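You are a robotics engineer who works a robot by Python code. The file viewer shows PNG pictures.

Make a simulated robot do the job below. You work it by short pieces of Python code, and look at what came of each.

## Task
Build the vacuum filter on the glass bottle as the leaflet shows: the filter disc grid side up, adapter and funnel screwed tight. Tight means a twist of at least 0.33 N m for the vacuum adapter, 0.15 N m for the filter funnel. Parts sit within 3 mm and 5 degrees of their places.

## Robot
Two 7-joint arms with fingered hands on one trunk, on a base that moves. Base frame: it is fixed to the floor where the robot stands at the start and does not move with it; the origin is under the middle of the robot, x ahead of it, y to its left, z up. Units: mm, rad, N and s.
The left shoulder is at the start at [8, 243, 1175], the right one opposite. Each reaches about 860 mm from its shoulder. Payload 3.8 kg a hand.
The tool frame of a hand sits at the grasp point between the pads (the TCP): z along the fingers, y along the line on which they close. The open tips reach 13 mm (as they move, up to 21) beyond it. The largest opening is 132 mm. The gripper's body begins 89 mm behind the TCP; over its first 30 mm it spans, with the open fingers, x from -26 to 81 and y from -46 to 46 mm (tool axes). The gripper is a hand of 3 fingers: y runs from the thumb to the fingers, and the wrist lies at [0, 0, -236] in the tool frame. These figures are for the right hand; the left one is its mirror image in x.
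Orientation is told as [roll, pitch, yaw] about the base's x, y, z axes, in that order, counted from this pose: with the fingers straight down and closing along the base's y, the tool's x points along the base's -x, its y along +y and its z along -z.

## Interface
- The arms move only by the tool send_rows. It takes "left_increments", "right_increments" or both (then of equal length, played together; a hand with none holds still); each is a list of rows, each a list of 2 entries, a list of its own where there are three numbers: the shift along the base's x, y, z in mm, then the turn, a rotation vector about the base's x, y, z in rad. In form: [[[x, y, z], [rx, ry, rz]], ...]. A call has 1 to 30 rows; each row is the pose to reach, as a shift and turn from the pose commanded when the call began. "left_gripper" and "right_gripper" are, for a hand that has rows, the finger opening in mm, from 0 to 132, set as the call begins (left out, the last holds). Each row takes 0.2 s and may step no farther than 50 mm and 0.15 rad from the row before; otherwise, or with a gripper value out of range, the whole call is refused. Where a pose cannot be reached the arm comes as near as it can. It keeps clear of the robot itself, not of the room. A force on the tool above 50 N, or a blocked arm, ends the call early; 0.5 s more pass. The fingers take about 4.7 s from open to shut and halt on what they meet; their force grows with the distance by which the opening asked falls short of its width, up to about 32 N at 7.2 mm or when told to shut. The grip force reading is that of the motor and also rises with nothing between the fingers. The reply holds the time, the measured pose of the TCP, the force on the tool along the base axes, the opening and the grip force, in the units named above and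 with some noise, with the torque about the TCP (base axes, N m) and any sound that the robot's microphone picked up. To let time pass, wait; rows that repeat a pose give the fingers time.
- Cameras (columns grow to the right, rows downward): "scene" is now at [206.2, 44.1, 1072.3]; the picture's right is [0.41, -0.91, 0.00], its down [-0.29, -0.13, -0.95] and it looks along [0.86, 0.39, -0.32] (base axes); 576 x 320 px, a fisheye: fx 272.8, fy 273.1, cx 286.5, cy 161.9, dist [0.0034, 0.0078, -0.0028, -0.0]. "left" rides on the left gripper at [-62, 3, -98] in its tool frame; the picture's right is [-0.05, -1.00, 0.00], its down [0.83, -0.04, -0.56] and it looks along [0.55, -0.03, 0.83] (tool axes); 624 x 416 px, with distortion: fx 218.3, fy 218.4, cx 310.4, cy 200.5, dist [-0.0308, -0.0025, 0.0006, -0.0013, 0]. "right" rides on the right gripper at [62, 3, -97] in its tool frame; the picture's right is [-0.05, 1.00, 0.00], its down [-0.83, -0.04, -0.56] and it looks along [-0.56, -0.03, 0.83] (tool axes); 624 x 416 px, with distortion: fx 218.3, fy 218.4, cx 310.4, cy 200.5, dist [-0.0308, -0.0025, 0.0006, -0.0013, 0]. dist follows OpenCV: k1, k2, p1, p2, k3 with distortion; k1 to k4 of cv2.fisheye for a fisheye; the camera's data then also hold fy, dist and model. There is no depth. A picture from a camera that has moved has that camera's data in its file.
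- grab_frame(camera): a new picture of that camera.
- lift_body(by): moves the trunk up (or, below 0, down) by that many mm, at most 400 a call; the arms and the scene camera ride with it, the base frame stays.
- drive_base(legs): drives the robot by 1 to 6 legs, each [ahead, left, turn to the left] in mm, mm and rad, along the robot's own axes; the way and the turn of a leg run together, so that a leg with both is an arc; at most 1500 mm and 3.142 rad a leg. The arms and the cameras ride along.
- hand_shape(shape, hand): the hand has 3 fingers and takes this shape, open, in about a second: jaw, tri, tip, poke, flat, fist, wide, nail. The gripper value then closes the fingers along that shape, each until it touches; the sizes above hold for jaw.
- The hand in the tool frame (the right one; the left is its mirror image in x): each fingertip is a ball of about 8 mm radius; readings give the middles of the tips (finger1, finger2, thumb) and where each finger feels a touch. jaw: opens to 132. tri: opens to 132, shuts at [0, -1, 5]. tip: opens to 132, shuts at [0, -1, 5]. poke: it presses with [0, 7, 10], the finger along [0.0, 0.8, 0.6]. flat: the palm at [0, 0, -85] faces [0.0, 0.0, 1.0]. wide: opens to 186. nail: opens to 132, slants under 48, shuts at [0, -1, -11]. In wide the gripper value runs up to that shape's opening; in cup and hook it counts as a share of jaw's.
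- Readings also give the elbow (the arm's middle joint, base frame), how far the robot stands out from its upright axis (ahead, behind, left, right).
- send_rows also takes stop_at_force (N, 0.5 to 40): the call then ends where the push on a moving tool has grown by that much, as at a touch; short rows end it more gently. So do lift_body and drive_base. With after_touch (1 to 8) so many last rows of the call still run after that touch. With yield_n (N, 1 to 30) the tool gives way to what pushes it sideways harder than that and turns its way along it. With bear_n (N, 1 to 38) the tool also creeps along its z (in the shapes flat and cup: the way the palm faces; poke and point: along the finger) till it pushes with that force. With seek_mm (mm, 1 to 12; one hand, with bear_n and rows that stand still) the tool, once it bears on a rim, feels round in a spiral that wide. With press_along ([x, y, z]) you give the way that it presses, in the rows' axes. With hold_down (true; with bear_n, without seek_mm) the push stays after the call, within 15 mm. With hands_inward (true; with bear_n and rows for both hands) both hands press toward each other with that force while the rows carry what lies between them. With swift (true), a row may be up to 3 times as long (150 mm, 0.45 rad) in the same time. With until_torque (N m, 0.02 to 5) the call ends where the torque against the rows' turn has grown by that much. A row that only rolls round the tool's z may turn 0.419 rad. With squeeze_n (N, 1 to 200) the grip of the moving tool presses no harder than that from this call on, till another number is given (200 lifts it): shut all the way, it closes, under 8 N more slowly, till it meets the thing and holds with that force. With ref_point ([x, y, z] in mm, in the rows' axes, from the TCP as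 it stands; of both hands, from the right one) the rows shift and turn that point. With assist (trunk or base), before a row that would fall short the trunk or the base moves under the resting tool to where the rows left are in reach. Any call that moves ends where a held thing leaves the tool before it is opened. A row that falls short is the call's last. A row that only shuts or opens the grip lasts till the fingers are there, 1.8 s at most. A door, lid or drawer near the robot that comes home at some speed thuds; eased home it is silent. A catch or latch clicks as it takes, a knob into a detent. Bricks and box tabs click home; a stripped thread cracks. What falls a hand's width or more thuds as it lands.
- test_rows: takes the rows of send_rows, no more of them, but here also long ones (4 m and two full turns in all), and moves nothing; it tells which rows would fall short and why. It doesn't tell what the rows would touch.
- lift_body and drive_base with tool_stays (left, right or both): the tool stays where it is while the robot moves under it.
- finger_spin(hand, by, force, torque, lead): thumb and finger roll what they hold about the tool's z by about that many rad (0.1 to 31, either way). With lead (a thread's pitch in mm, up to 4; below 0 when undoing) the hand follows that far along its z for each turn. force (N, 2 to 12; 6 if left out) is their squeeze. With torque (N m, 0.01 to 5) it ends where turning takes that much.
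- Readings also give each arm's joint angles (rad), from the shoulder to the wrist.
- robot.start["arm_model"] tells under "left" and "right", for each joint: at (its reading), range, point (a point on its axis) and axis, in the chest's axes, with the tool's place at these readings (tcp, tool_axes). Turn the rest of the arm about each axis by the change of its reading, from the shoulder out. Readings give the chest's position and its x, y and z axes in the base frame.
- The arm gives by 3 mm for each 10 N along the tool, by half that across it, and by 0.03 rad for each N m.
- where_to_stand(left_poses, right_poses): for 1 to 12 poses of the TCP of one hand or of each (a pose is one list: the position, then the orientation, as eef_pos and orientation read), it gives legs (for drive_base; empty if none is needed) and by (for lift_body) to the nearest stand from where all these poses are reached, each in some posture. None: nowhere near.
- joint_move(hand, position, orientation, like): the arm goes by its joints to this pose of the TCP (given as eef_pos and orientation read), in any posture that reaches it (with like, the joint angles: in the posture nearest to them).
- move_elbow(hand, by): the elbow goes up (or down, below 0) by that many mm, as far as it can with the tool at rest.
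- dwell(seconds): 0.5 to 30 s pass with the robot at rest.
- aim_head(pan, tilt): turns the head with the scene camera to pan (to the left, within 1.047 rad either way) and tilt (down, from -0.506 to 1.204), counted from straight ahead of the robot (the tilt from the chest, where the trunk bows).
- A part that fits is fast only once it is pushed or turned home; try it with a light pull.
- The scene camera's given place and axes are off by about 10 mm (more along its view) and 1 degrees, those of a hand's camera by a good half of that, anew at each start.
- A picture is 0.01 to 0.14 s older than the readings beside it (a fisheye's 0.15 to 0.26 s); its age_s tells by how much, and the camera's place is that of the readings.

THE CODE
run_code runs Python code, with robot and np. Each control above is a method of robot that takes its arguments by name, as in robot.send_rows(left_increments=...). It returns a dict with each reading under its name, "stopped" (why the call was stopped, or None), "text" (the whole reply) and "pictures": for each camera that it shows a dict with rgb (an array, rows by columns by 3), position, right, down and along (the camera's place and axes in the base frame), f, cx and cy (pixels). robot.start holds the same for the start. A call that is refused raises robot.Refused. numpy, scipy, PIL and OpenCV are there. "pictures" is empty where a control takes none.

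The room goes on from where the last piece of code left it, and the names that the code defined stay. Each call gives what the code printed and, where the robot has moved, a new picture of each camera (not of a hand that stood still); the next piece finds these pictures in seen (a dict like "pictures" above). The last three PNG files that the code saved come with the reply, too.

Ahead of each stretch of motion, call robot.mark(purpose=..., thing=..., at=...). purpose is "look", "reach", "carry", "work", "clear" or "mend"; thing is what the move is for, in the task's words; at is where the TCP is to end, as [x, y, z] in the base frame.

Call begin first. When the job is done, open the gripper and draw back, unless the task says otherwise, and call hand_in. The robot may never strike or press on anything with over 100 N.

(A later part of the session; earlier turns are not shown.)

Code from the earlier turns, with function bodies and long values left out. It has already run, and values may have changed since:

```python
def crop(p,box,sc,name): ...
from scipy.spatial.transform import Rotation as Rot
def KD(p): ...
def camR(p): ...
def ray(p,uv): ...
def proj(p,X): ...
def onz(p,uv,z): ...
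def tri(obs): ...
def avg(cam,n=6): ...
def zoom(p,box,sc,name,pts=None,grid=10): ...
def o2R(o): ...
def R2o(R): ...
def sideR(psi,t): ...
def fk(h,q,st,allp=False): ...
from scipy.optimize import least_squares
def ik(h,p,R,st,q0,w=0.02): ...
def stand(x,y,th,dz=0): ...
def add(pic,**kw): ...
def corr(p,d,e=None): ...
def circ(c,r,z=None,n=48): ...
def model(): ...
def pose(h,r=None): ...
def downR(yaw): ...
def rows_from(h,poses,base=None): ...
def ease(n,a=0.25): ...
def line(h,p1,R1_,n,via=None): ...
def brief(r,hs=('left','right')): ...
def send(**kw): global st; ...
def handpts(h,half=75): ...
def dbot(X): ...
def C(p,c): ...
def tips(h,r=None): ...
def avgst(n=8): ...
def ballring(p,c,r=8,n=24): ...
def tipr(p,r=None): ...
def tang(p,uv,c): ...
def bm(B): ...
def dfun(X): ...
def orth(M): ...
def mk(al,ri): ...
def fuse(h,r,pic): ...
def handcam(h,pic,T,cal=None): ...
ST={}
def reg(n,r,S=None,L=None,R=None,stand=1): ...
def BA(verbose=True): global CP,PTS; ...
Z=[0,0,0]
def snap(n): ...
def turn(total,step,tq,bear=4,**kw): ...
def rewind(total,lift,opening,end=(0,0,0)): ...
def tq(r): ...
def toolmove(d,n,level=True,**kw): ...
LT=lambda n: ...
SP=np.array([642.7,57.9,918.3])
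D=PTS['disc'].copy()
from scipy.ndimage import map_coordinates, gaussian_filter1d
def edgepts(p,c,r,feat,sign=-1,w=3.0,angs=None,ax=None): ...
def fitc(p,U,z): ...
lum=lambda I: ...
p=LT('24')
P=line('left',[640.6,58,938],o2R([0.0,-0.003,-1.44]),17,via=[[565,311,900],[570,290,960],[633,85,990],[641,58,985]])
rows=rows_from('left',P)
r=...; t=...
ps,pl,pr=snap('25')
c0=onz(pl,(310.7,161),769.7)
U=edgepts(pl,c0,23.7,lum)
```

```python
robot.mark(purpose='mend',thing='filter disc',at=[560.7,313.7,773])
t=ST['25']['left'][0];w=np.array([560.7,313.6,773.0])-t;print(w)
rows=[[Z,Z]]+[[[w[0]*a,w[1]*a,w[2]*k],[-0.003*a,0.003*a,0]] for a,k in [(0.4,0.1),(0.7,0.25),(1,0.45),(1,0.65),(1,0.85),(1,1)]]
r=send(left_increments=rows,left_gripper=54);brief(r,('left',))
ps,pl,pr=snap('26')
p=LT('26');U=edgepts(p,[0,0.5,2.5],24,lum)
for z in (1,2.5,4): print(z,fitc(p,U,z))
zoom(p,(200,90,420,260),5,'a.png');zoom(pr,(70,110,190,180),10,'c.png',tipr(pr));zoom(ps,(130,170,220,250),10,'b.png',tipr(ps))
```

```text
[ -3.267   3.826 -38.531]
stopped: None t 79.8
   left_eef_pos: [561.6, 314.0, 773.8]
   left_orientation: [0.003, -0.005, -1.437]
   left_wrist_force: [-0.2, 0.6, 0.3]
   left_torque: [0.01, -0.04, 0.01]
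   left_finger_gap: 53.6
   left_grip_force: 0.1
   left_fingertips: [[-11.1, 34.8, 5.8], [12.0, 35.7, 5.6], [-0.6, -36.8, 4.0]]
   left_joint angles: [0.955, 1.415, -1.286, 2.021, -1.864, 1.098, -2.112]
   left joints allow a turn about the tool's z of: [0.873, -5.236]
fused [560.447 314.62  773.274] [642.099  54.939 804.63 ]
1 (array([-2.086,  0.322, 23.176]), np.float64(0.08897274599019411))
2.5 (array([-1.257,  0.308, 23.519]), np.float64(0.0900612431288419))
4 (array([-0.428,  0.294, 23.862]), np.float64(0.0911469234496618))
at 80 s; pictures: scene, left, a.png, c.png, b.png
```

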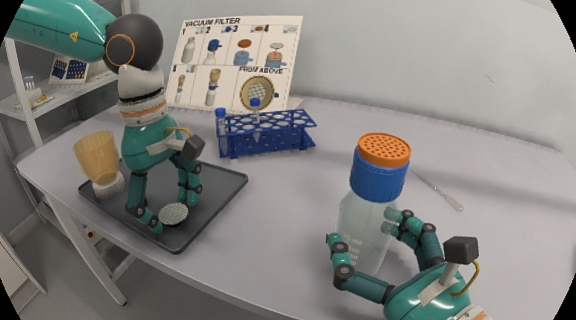

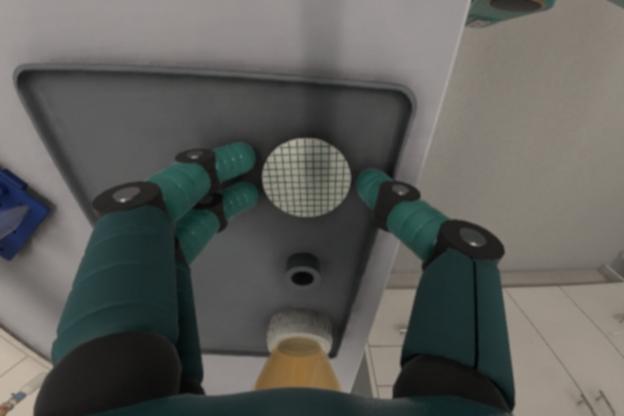

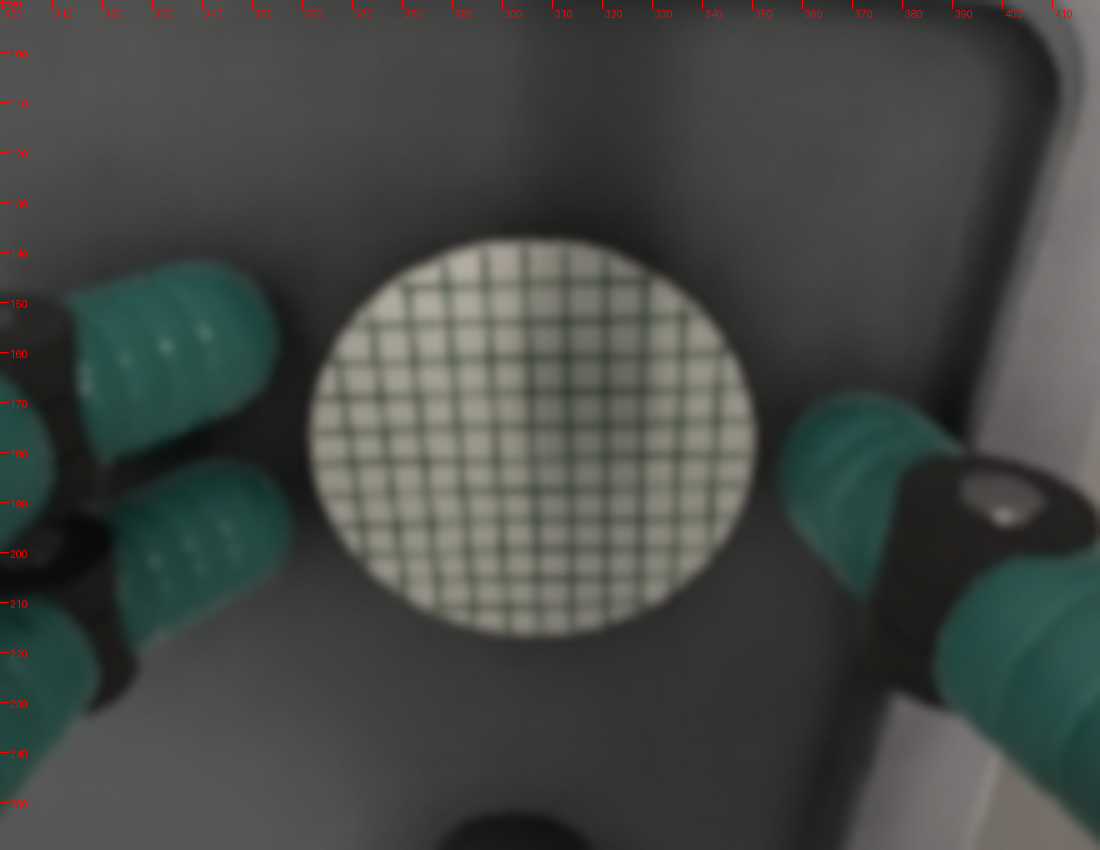

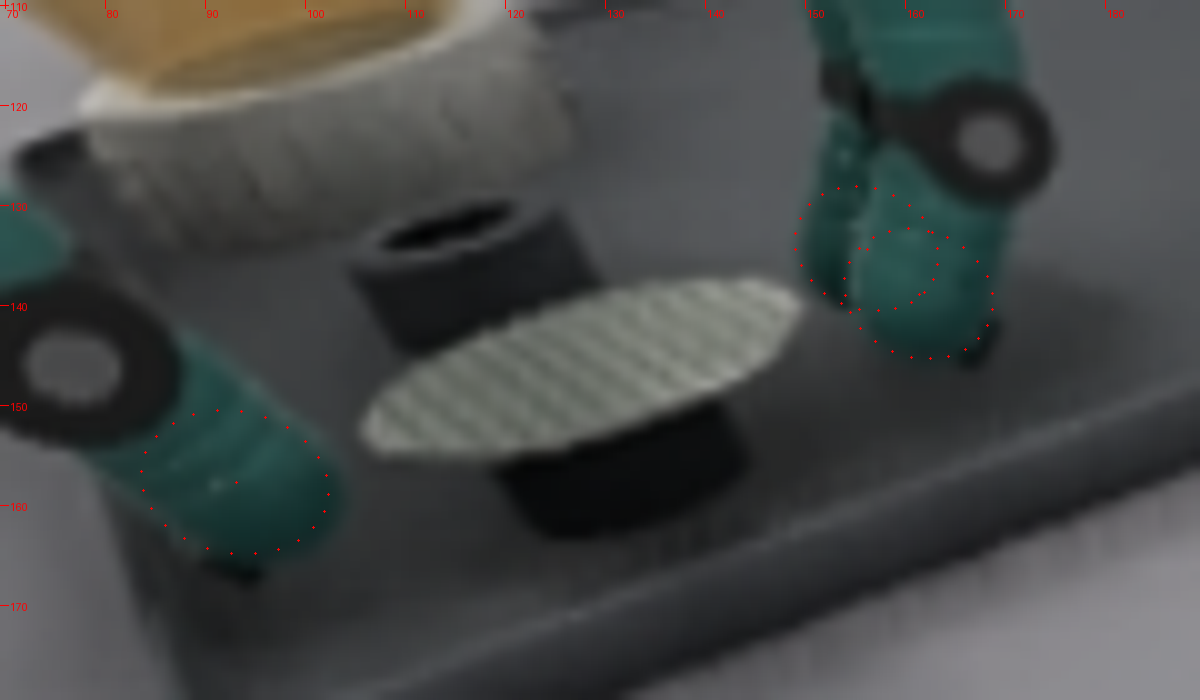

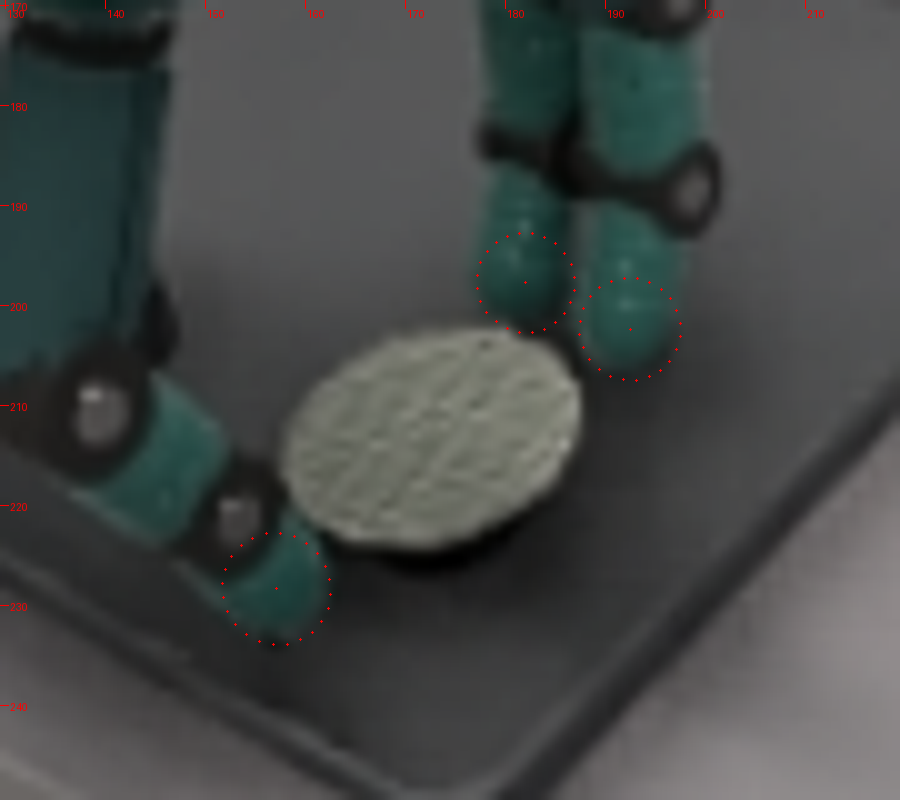

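```python
r=send(left_increments=[[[-0.3,-0.7,-1.2],Z]]*6,left_gripper=40,squeeze_n=3);brief(r,('left',))
ps,pl,pr=snap('27')
p=LT('27');U=edgepts(p,[0,0.5,2.5],24,lum)
for z in (1,2.5,4): print(z,fitc(p,U,z))
zoom(p,(200,90,420,260),5,'a.png');zoom(pr,(70,110,190,180),10,'c.png');zoom(ps,(130,170,220,250),10,'b.png')
```

```text
stopped: None t 81.4
   left_eef_pos: [561.8, 313.8, 771.4]
   left_orientation: [0.003, -0.006, -1.439]
   left_wrist_force: [-0.7, 0.4, -0.3]
   left_mean force: [-0.24, -0.01, -0.01]
   left_torque: [0.02, 0.0, -0.02]
   left_finger_gap: 40.2
   left_grip_force: 0.0
   left_fingertips: [[-11.9, 28.4, 3.9], [11.7, 28.0, 4.9], [-0.4, -28.7, 3.6]]
   left_joint angles: [0.951, 1.41, -1.288, 2.019, -1.871, 1.096, -2.108]
   left joints allow a turn about the tool's z of: [0.873, -5.236]
fused [560.711 313.779 771.24 ] [642.081  54.953 804.63 ]
1 (array([ 0.286,  2.654, 23.186]), np.float64(0.3037442755049824))
2.5 (array([ 1.15 ,  2.673, 23.529]), np.float64(0.30858723341122385))
4 (array([ 2.014,  2.693, 23.872]), np.float64(0.31342727736161535))
at 81 s; pictures: scene, left, a.png, c.png, b.png
```

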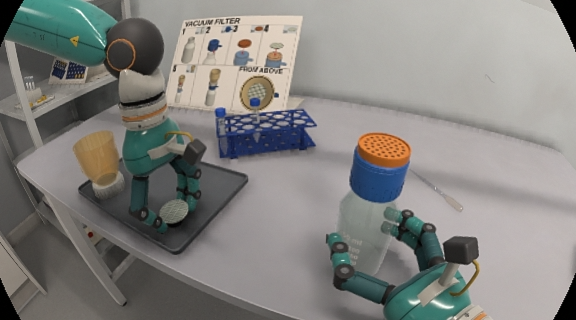

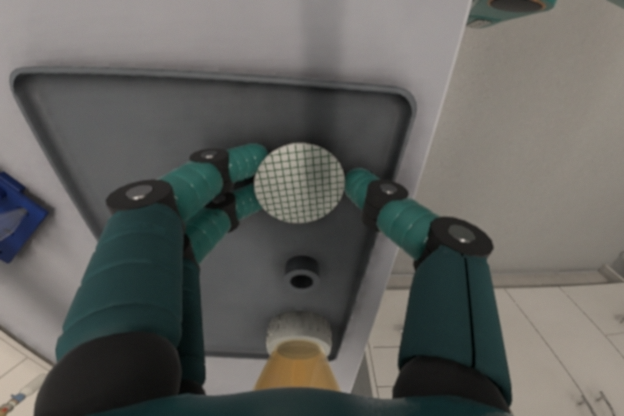

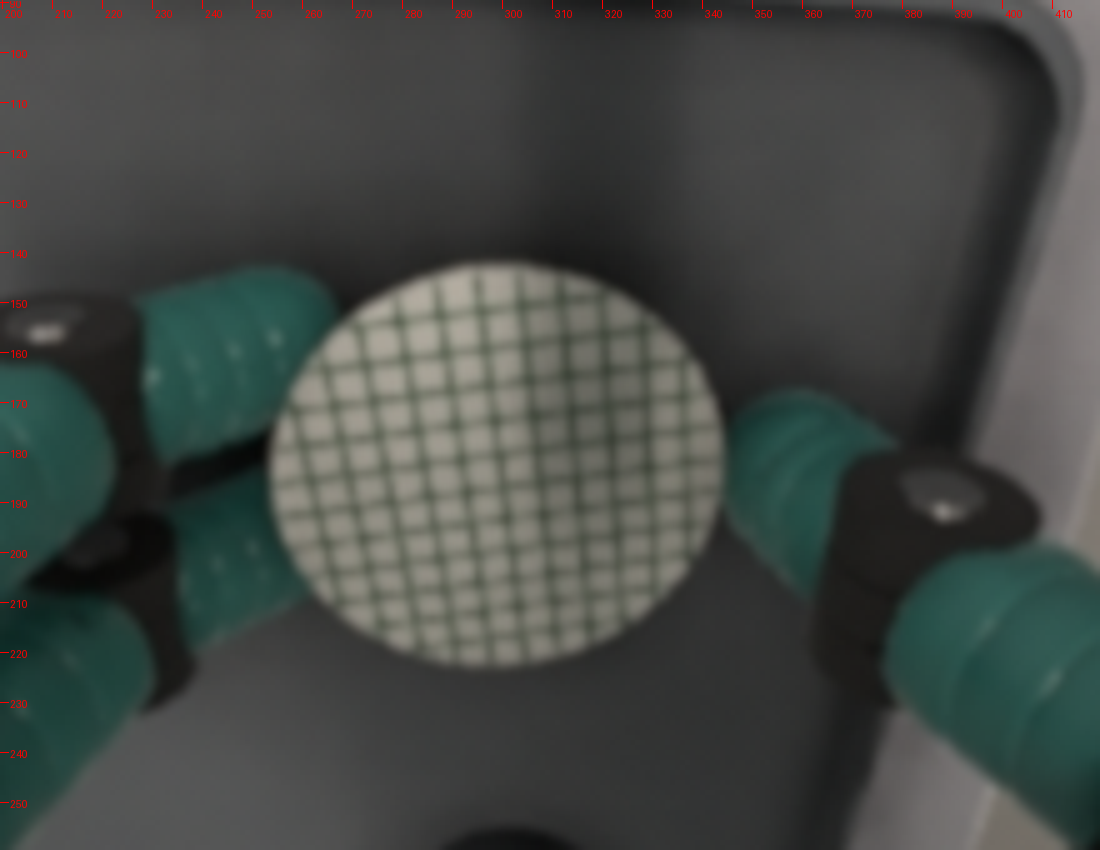

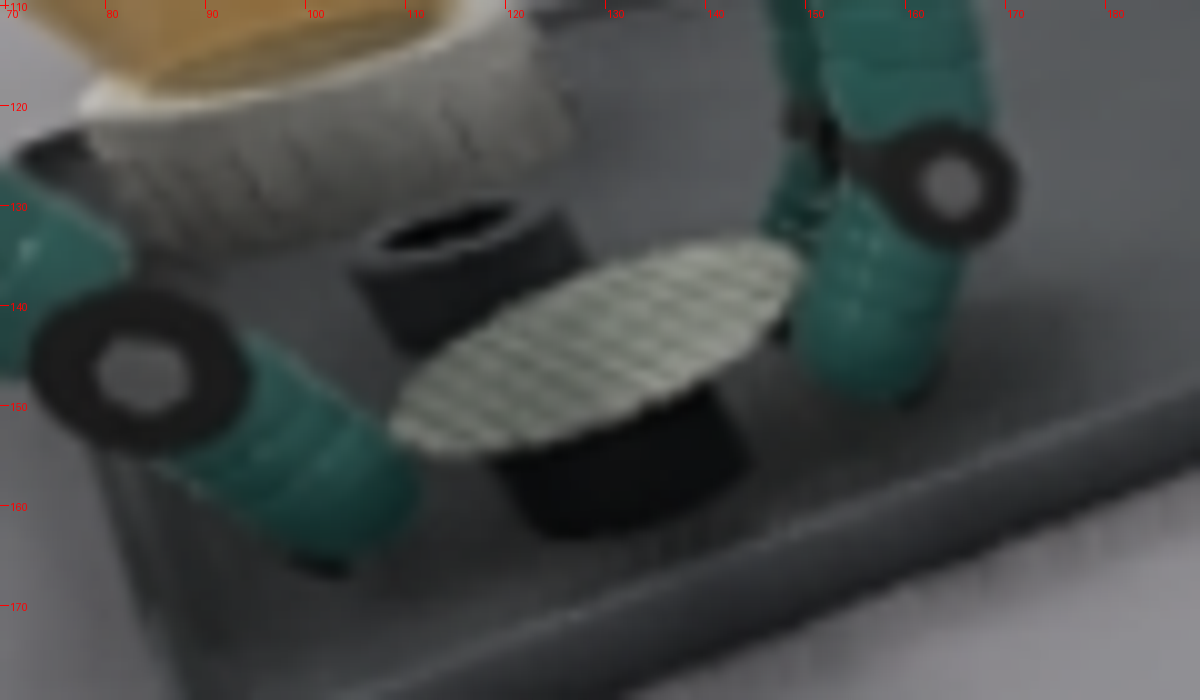

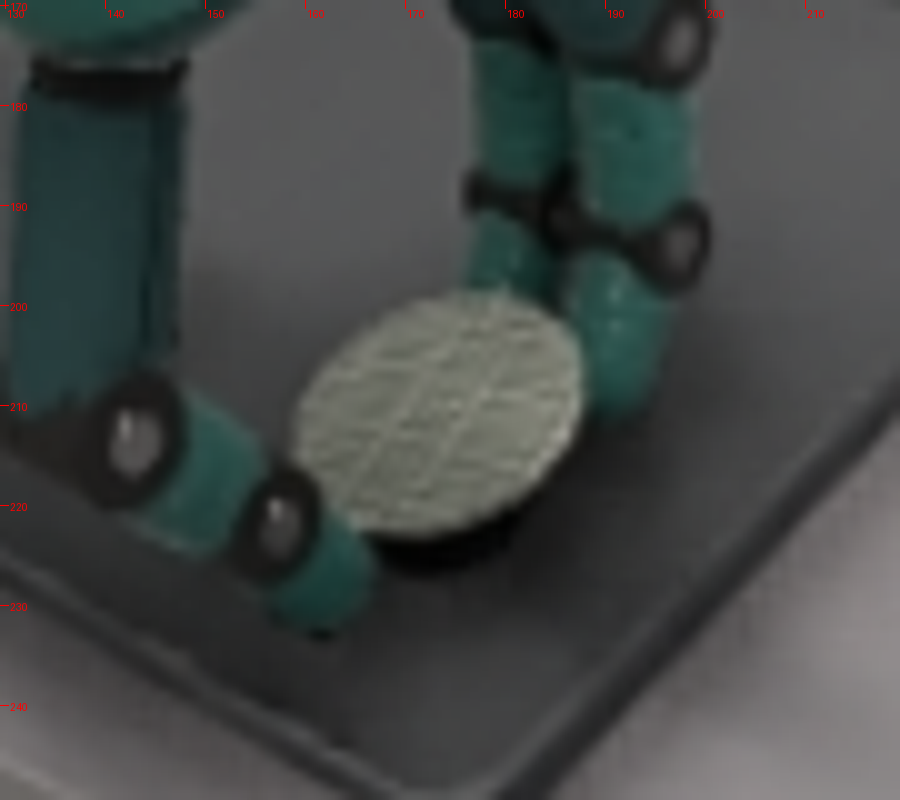

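```python
def discpts(x,r,angs):
    Rm=Rot.from_rotvec([x[3],x[4],0]).as_matrix();return x[:3]+r*np.c_[np.cos(angs),np.sin(angs),0*angs]@Rm.T
def fitdisc(cams,x0,rad,W):
    x=np.array(x0,float);angs=np.linspace(0,2*np.pi,90,endpoint=False)
    for it in range(4):
        E_=[]
        for p,r_,w in zip(cams,rad,W):
            u=proj(p,discpts(x,r_,angs));tn=np.roll(u,-1,0)-np.roll(u,1,0);n=np.c_[tn[:,1],-tn[:,0]];n/=np.linalg.norm(n,axis=1)[:,None]
            n*=np.sign(((u-u.mean(0))*n).sum(1))[:,None]
            I=p['rgb'].astype(float)/255;F=(I**2.2).min(2);ss=np.linspace(-1,1,61)*(5 if it==0 else 2.5)
            e=[]
            for a,b in zip(u,n):
                q=a+ss[:,None]*b;g=-gaussian_filter1d(map_coordinates(F,[q[:,1],q[:,0]],order=3),4,order=1);e.append(q[np.argmax(g)])
            E_.append((p,r_,np.array(e),n,w))
        f=least_squares(lambda x:np.concatenate([w*((proj(p,discpts(x,r_,angs))-e)*n).sum(1) for p,r_,e,n,w in E_]),x,loss='cauchy',f_scale=0.3,x_scale=[1,1,1,.05,.05]);x=f.x
    return x,np.median(abs(f.fun))
def camsof(n): return [C(ST[n]['pics']['S'],'scene'),handcam('right',ST[n]['pics']['R'],ST['25']['right'])]
for n,x0 in [('23',[564,313,769.3,0,0]),('24',[565.5,313,769.3,0,0]),('26',[561.5,314.5,769.3,0,0]),('27',[563.5,314.5,771,0,-0.1])]:
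    print(n,fitdisc(camsof(n),x0,[23.6,23.6],[1,1]),ST[n]['left'][0])
for n,x0 in [('23',[0,0,5,0,0]),('24',[0,1,5,0,0]),('26',[-1,0,3,0,0]),('27',[0,2.5,1,-0.1,0])]:
    print(n,fitdisc([LT(n)],x0,[23.7],[1]))
```

```text
23 (array([563.866, 313.027, 769.451,   0.003,   0.005]), np.float64(0.16135935098557147)) [564.671 311.473 776.778]
24 (array([565.419, 313.679, 769.584,   0.016,  -0.012]), np.float64(0.24604124916307157)) [564.584 311.532 777.233]
26 (array([561.463, 314.92 , 769.43 ,   0.006,   0.003]), np.float64(0.1661966853543818)) [560.447 314.62  773.274]
27 (array([563.925, 315.73 , 771.359,   0.034,  -0.111]), np.float64(0.2543471155394932)) [560.711 313.779 771.24 ]
23 (array([ 0.75 , -0.447,  6.235,  0.003,  0.01 ]), np.float64(0.16167275643504742))
24 (array([ 1.117,  1.051,  6.62 , -0.014,  0.024]), np.float64(0.16884148889807804))
26 (array([-0.715,  0.308,  3.624,  0.004,  0.016]), np.float64(0.09065063216716983))
27 (array([ 0.551,  3.391, -0.661, -0.112,  0.022]), np.float64(0.1249083860024078))
at 81 s; pictures: none, as the robot has not moved
```

```python
_,R=pose('left');yv=R[:,1]
r=send(left_increments=[[(yv*0.7+[0,-0.4,-2.1]).tolist(),Z]],stop_at_force=3);brief(r,('left',))
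if not r['stopped']:
    r=send(left_increments=[[(yv*1.0).tolist(),Z]]*2,left_gripper=36.9,squeeze_n=2);brief(r,('left',))
ps,pl,pr=snap('28')
print(fitdisc(camsof('28'),[563.5,315,771,0,-0.06],[23.6,23.6],[1,1]));print(fitdisc([LT('28')],[0.5,2.5,-2,-0.06,0],[23.7],[1]))
zoom(LT('28'),(200,90,420,260),5,'a.png');zoom(pr,(70,110,190,180),10,'c.png');zoom(ps,(130,170,220,250),10,'b.png')
```

```text
stopped: None t 82.0
   left_eef_pos: [561.0, 313.1, 769.5]
   left_orientation: [0.003, -0.006, -1.439]
   left_wrist_force: [0.3, -0.8, -0.3]
   left_torque: [0.0, 0.03, -0.01]
   left_finger_gap: 40.3
   left_grip_force: 0.1
   left_fingertips: [[-11.9, 28.4, 3.9], [11.7, 28.0, 4.9], [-0.4, -28.7, 3.6]]
   left_joint angles: [0.949, 1.407, -1.29, 2.016, -1.874, 1.094, -2.108]
   left joints allow a turn about the tool's z of: [0.873, -5.236]
stopped: None t 82.9
   left_eef_pos: [562.3, 312.3, 769.9]
   left_orientation: [0.003, -0.006, -1.439]
   left_wrist_force: [-0.4, 0.1, 0.4]
   left_torque: [0.02, -0.02, -0.01]
   left_finger_gap: 36.3
   left_grip_force: 1.3
   left_fingertips: [[-12.1, 25.0, 5.0], [11.8, 26.7, 4.2], [-0.2, -26.6, 3.2]]
   left_joint angles: [0.951, 1.403, -1.288, 2.011, -1.873, 1.096, -2.11]
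   left joints allow a turn about the tool's z of: [0.873, -5.236]
fused [561.411 312.857 769.508] [642.1    54.941 804.632]
(array([565.925, 315.254, 771.368,   0.003,  -0.103]), np.float64(0.2351886413445262))
(array([ 0.543,  3.879, -2.792, -0.105, -0.011]), np.float64(0.15031769982340604))
at 83 s; pictures: scene, left, a.png, c.png, b.png
```

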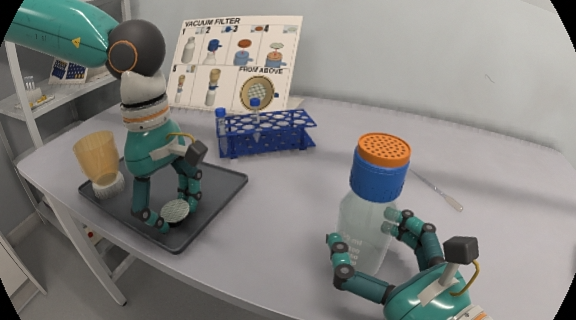

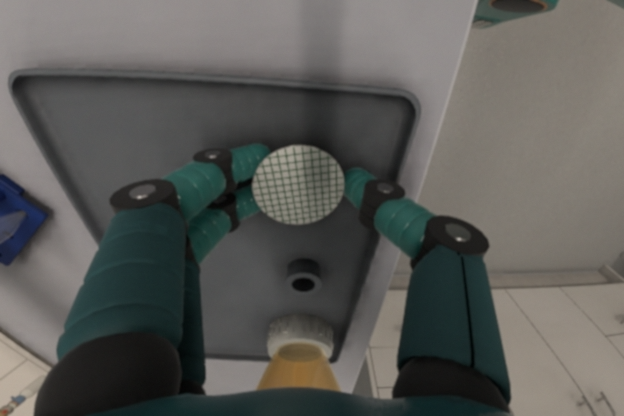

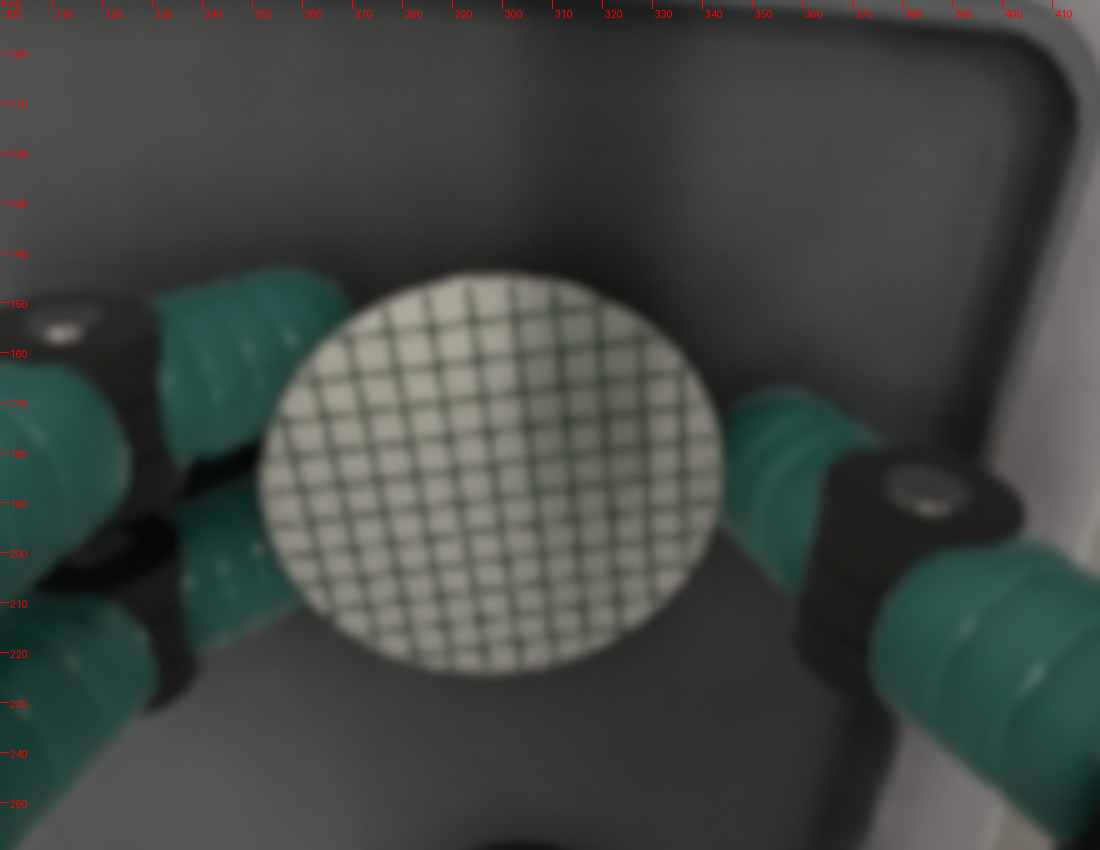

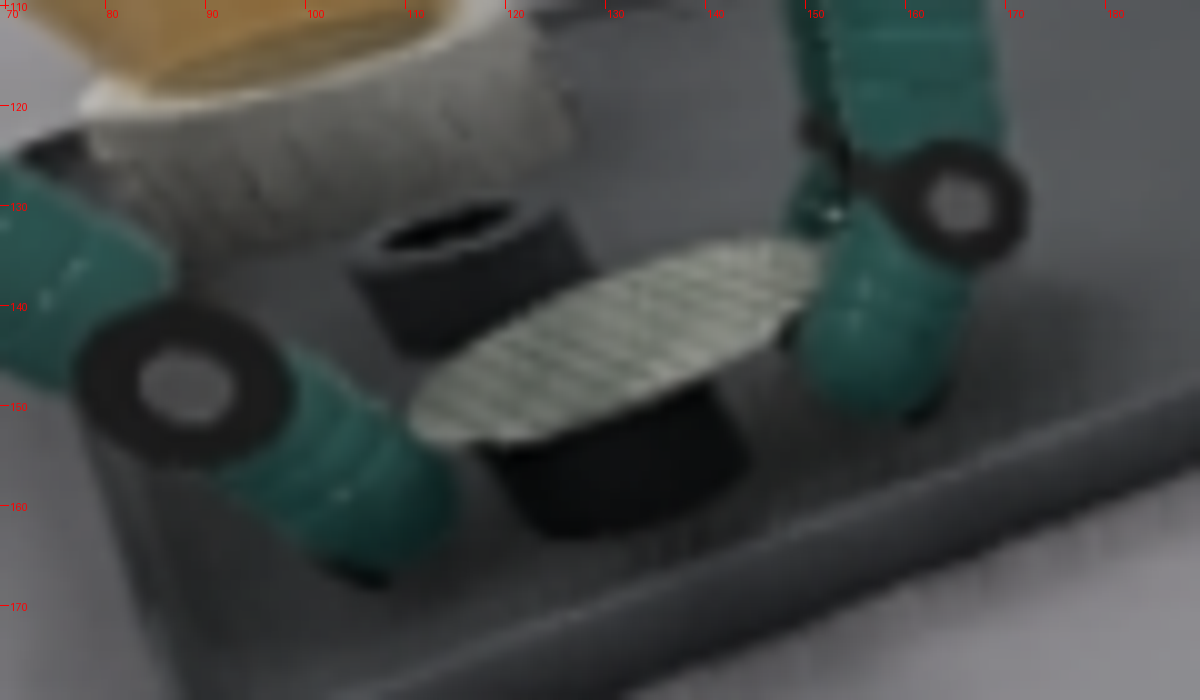

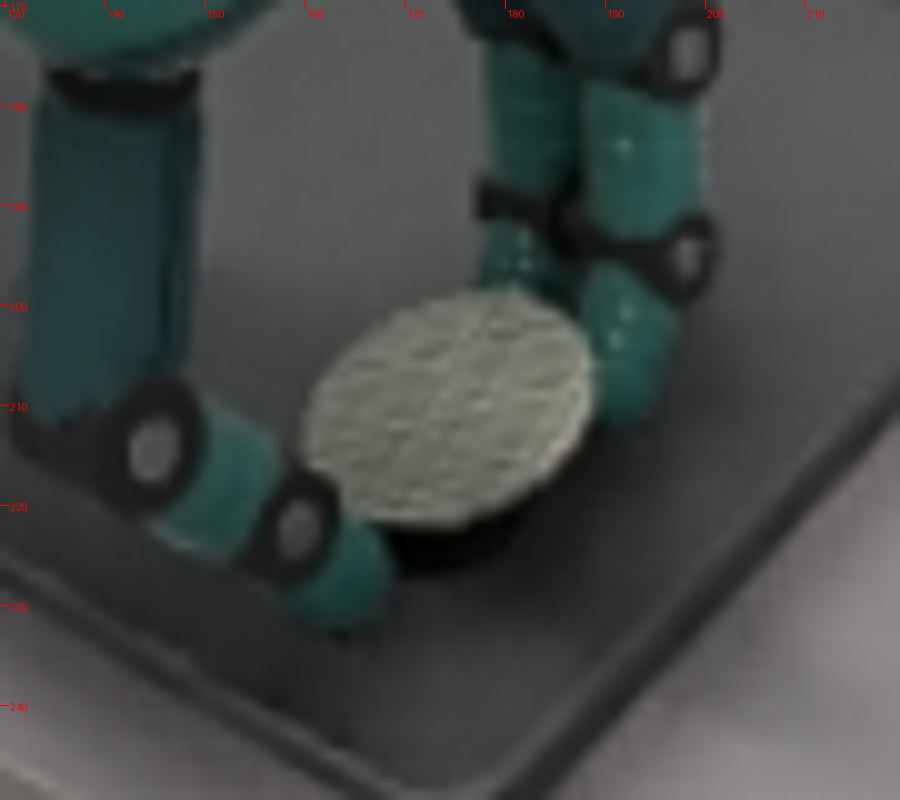

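```python
r=send(left_increments=[[[0,0,z],Z] for z in (0.7,1.5,2.5,3.5,4.5,5.3,6)]);brief(r,('left',))
ps,pl,pr=snap('29')
print(fitdisc(camsof('29'),[566,315,777,0,-0.1],[23.6,23.6],[1,1]));print(fitdisc([LT('29')],[0.5,3.9,-2.8,-0.1,0],[23.7],[1]))
zoom(LT('29'),(200,90,420,260),5,'a.png');zoom(pr,(70,110,190,180),10,'c.png');zoom(ps,(130,170,220,250),10,'b.png')
```

```text
stopped: stopped in row 6 (left hand): the held thing left the tool; the commanded pose is now the measured one t 84.3
   left_eef_pos: [562.8, 313.1, 774.3]
   left_orientation: [0.004, -0.005, -1.437]
   left_wrist_force: [-0.6, 0.5, 0.5]
   left_torque: [0.0, 0.0, 0.0]
   left_finger_gap: 36.7
   left_grip_force: 0.0
   left_fingertips: [[-11.9, 26.8, 4.9], [12.1, 25.8, 5.2], [-0.2, -26.6, 3.2]]
   left_joint angles: [0.956, 1.412, -1.285, 2.021, -1.864, 1.103, -2.11]
   left joints allow a turn about the tool's z of: [0.873, -5.236]
   stopped in row 6 (left hand): the held thing left the tool; the commanded pose is now the measured one
fused [561.889 313.343 774.289] [642.084  54.952 804.631]
(array([566.586, 315.271, 774.498,   0.075,  -0.243]), np.float64(0.1684508084130455))
(array([ 0.522,  5.011, -0.725, -0.243,  0.041]), np.float64(0.1625574391620655))
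at 84 s; pictures: scene, left, a.png, c.png, b.png
```

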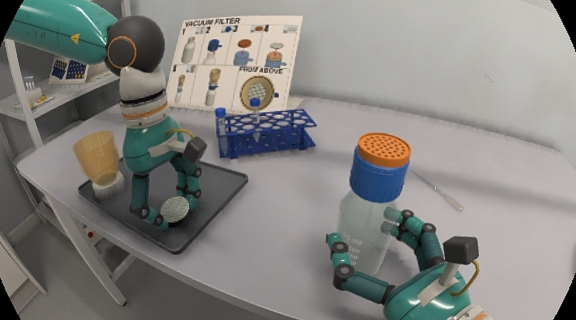

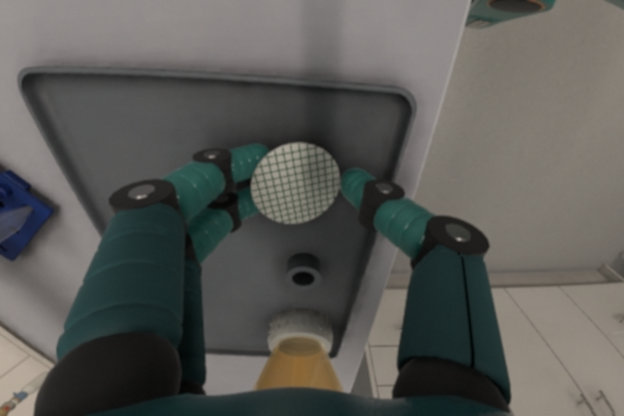

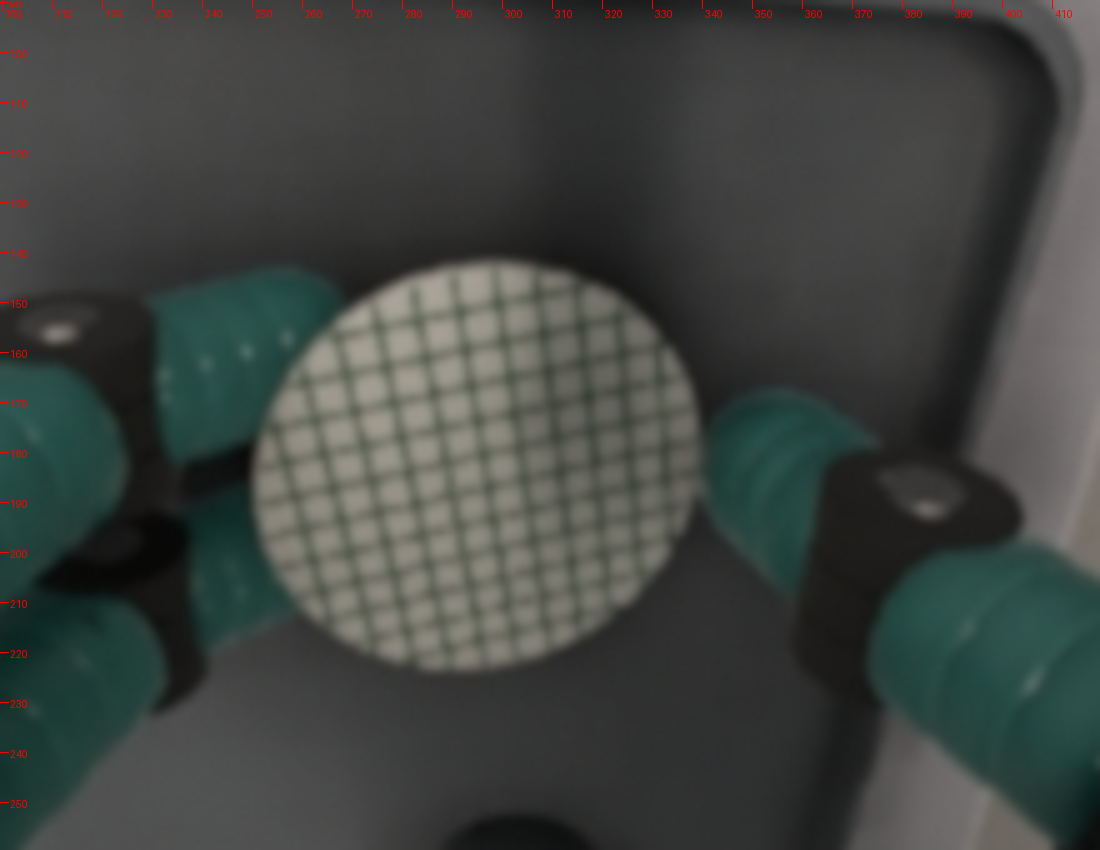

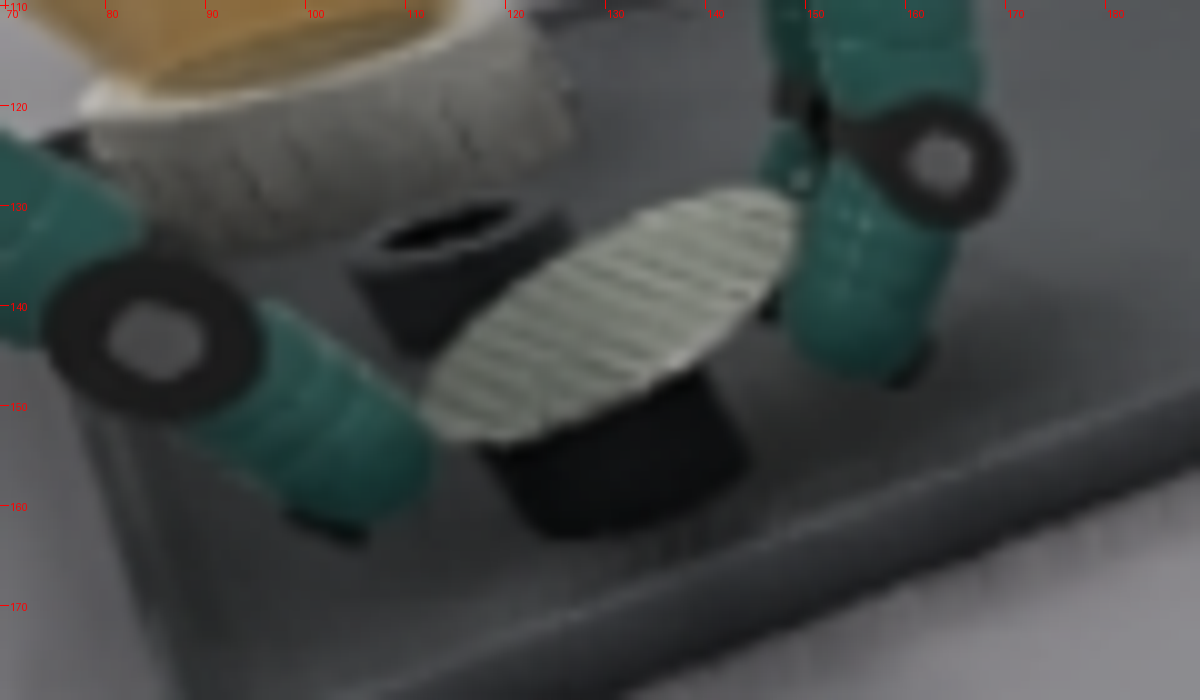

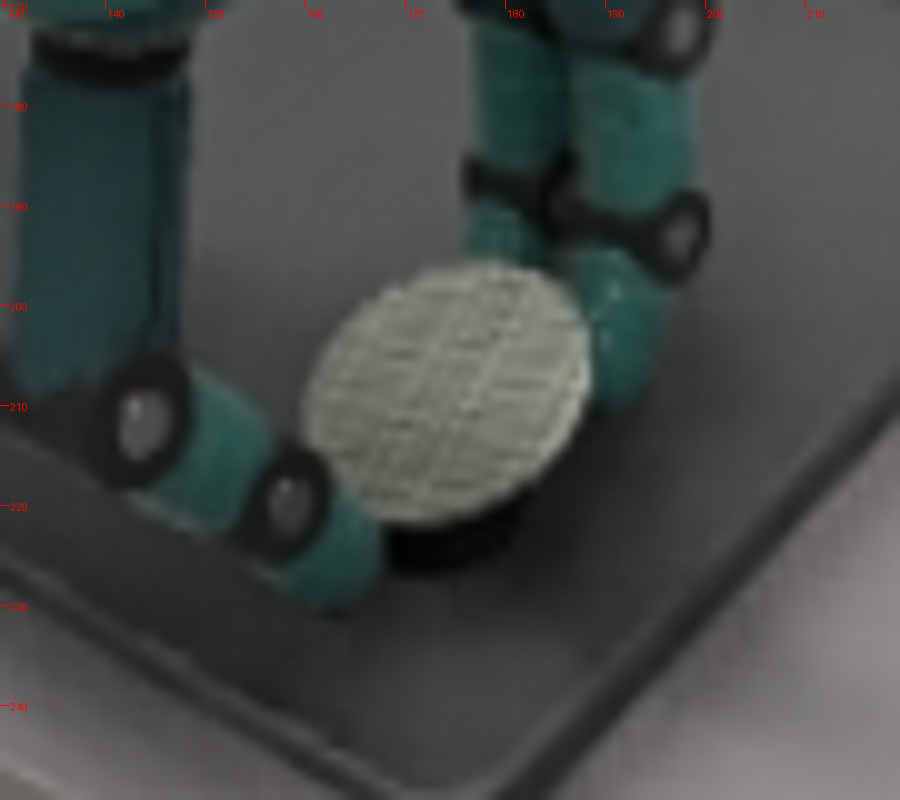

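```python
_,R=pose('left');print(R[:,1],R[:,0])
r=send(left_increments=[[Z,Z],[[2,0.3,0.2],[0,-0.007,0]],[[4,0.6,0.3],[0,-0.014,0]]],left_gripper=52);brief(r,('left',))
ps,pl,pr=snap('30')
print(fitdisc(camsof('30'),[566,315,769.5,0,0],[23.6,23.6],[1,1]));print(fitdisc([LT('30')],[0,1,4.5,0,0],[23.7],[1]))
zoom(LT('30'),(200,90,420,260),5,'a.png');zoom(pr,(70,110,190,180),10,'c.png',tipr(pr));zoom(ps,(130,170,220,250),10,'b.png')
```

```text
[0.991 0.133 0.004] [-0.133  0.991 -0.005]
stopped: None t 85.7
   left_eef_pos: [567.3, 313.1, 776.4]
   left_orientation: [0.014, -0.01, -1.439]
   left_wrist_force: [-0.3, -0.4, -0.6]
   left_torque: [0.0, -0.03, 0.02]
   left_finger_gap: 51.8
   left_grip_force: 0.1
   left_fingertips: [[-11.9, 33.4, 5.1], [11.9, 33.8, 5.0], [0.6, -34.7, 3.6]]
   left_joint angles: [0.956, 1.414, -1.279, 2.016, -1.866, 1.094, -2.114]
   left joints allow a turn about the tool's z of: [0.873, -5.236]
fused [566.576 313.739 775.968] [642.083  54.951 804.63 ]
(array([563.348, 314.59 , 769.284,   0.007,   0.006]), np.float64(0.2090328884330307))
(array([-0.293, -2.054,  4.815,  0.017,  0.013]), np.float64(0.15023927151105854))
at 86 s; pictures: scene, left, a.png, c.png, b.png
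```

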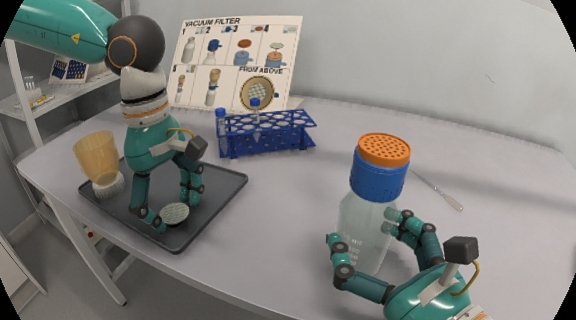

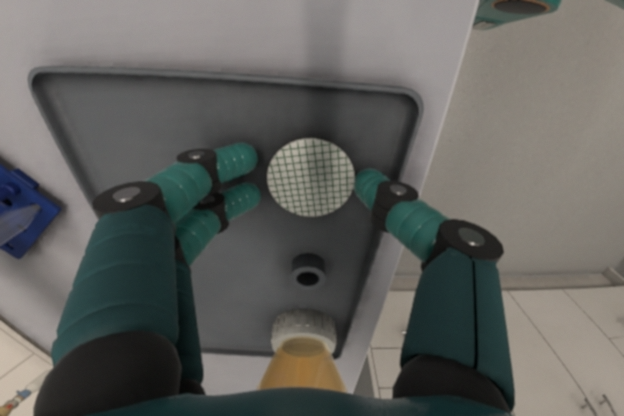

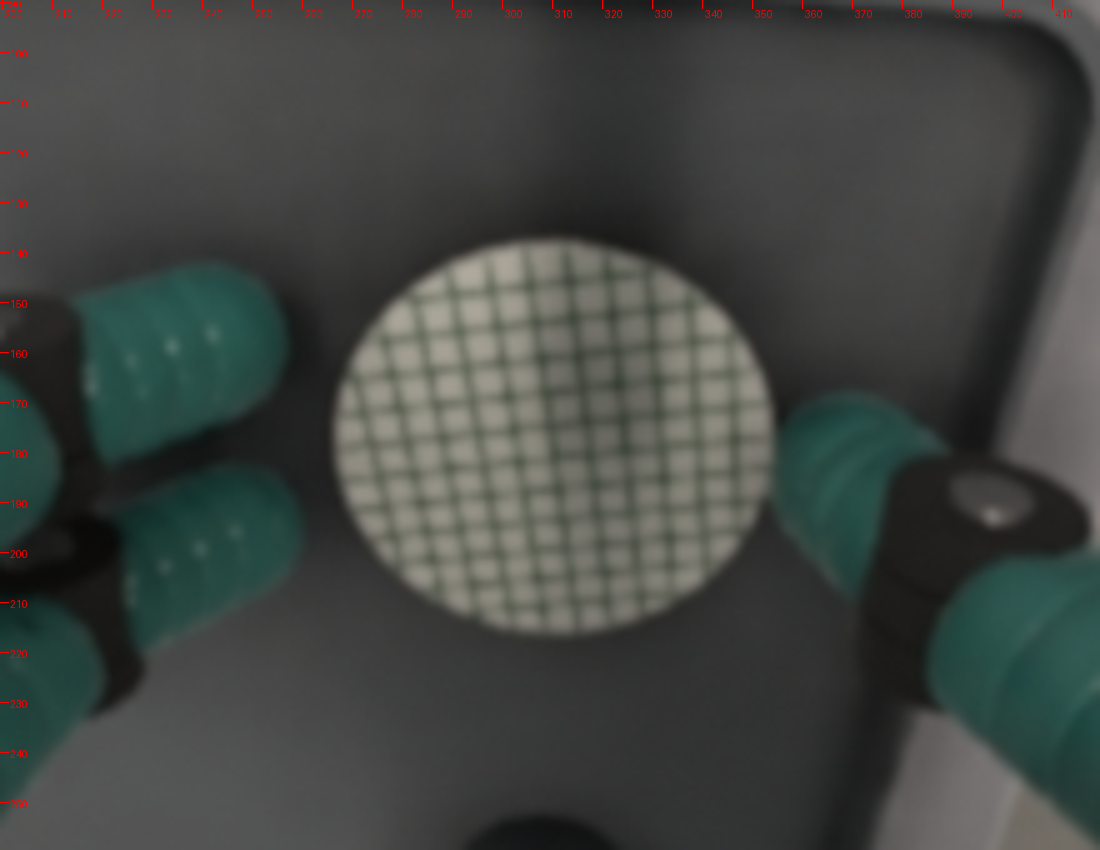

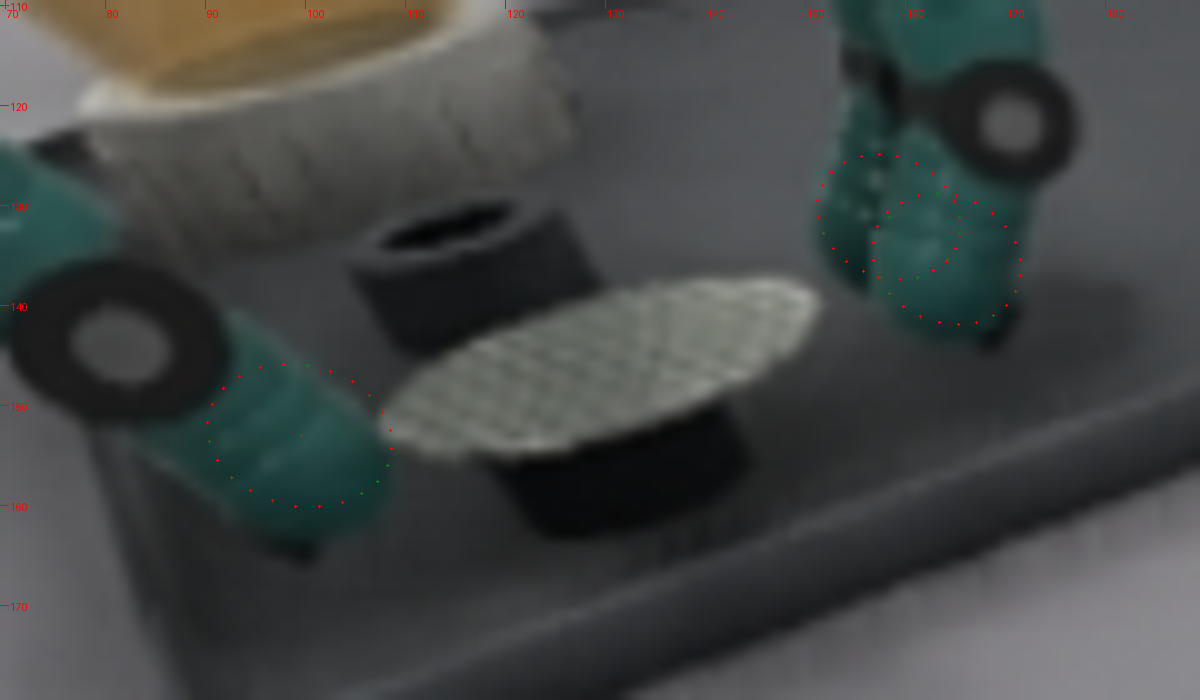

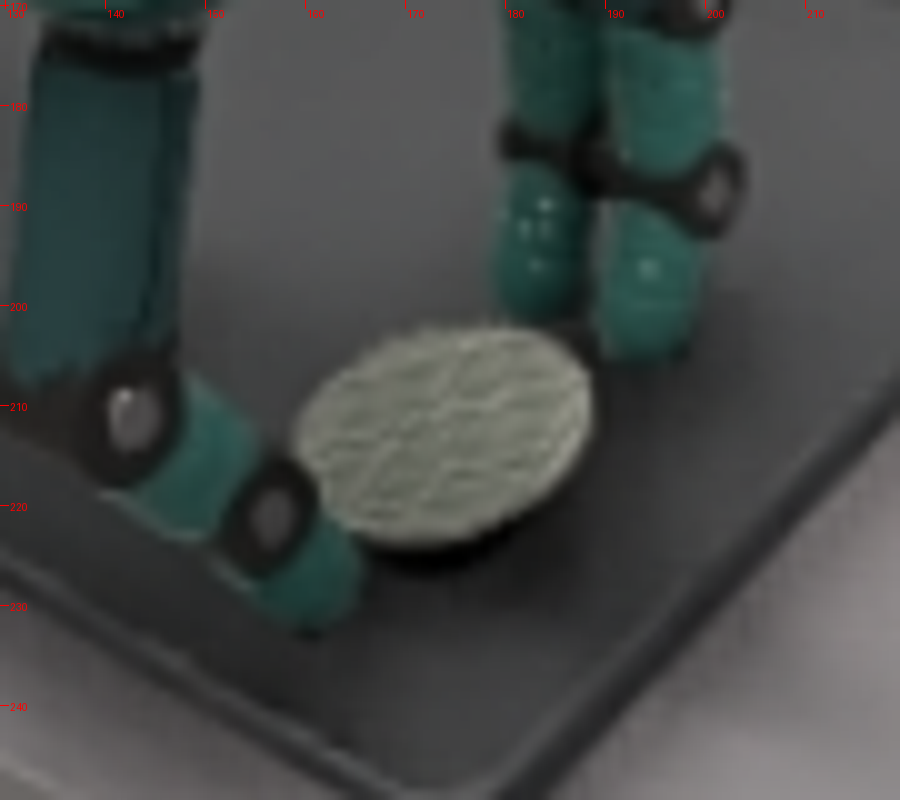

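```python
r=send(left_increments=[[Z,Z]]*2,left_gripper=38.5,squeeze_n=5);brief(r,('left',))
ps,pl,pr=snap('31')
print(fitdisc(camsof('31'),[566,315,769.5,0,0],[23.6,23.6],[1,1]));print(fitdisc([LT('31')],[0,1,4.5,0,0],[23.7],[1]))
zoom(LT('31'),(200,90,420,260),5,'a.png');zoom(pr,(70,110,190,180),10,'c.png');zoom(ps,(130,170,220,250),10,'b.png')
```

```text
stopped: None t 86.7
   left_eef_pos: [567.3, 313.1, 776.5]
   left_orientation: [0.014, -0.01, -1.439]
   left_wrist_force: [0.1, 0.2, -0.3]
   left_mean force: [0.42, 0.01, -0.09]
   left_torque: [-0.01, 0.0, 0.01]
   left_finger_gap: 40.9
   left_grip_force: 5.0
   left_fingertips: [[-12.0, 28.8, 5.0], [12.2, 29.3, 3.6], [0.6, -29.1, 3.7]]
   left_touch: [[-9.8, 23.8, 5.1], [9.7, 22.7, 5.3], [-0.3, -21.8, 4.8]]
   left_joint angles: [0.956, 1.414, -1.279, 2.016, -1.868, 1.094, -2.114]
   left joints allow a turn about the tool's z of: [0.873, -5.236]
fused [566.627 313.695 776.021] [642.083  54.953 804.632]
(array([568.02 , 315.579, 769.113,   0.007,   0.015]), np.float64(0.17454437137737006))
(array([0.073, 1.785, 5.767, 0.021, 0.019]), np.float64(0.18368979908276473))
at 87 s; pictures: scene, left, a.png, c.png, b.png
```

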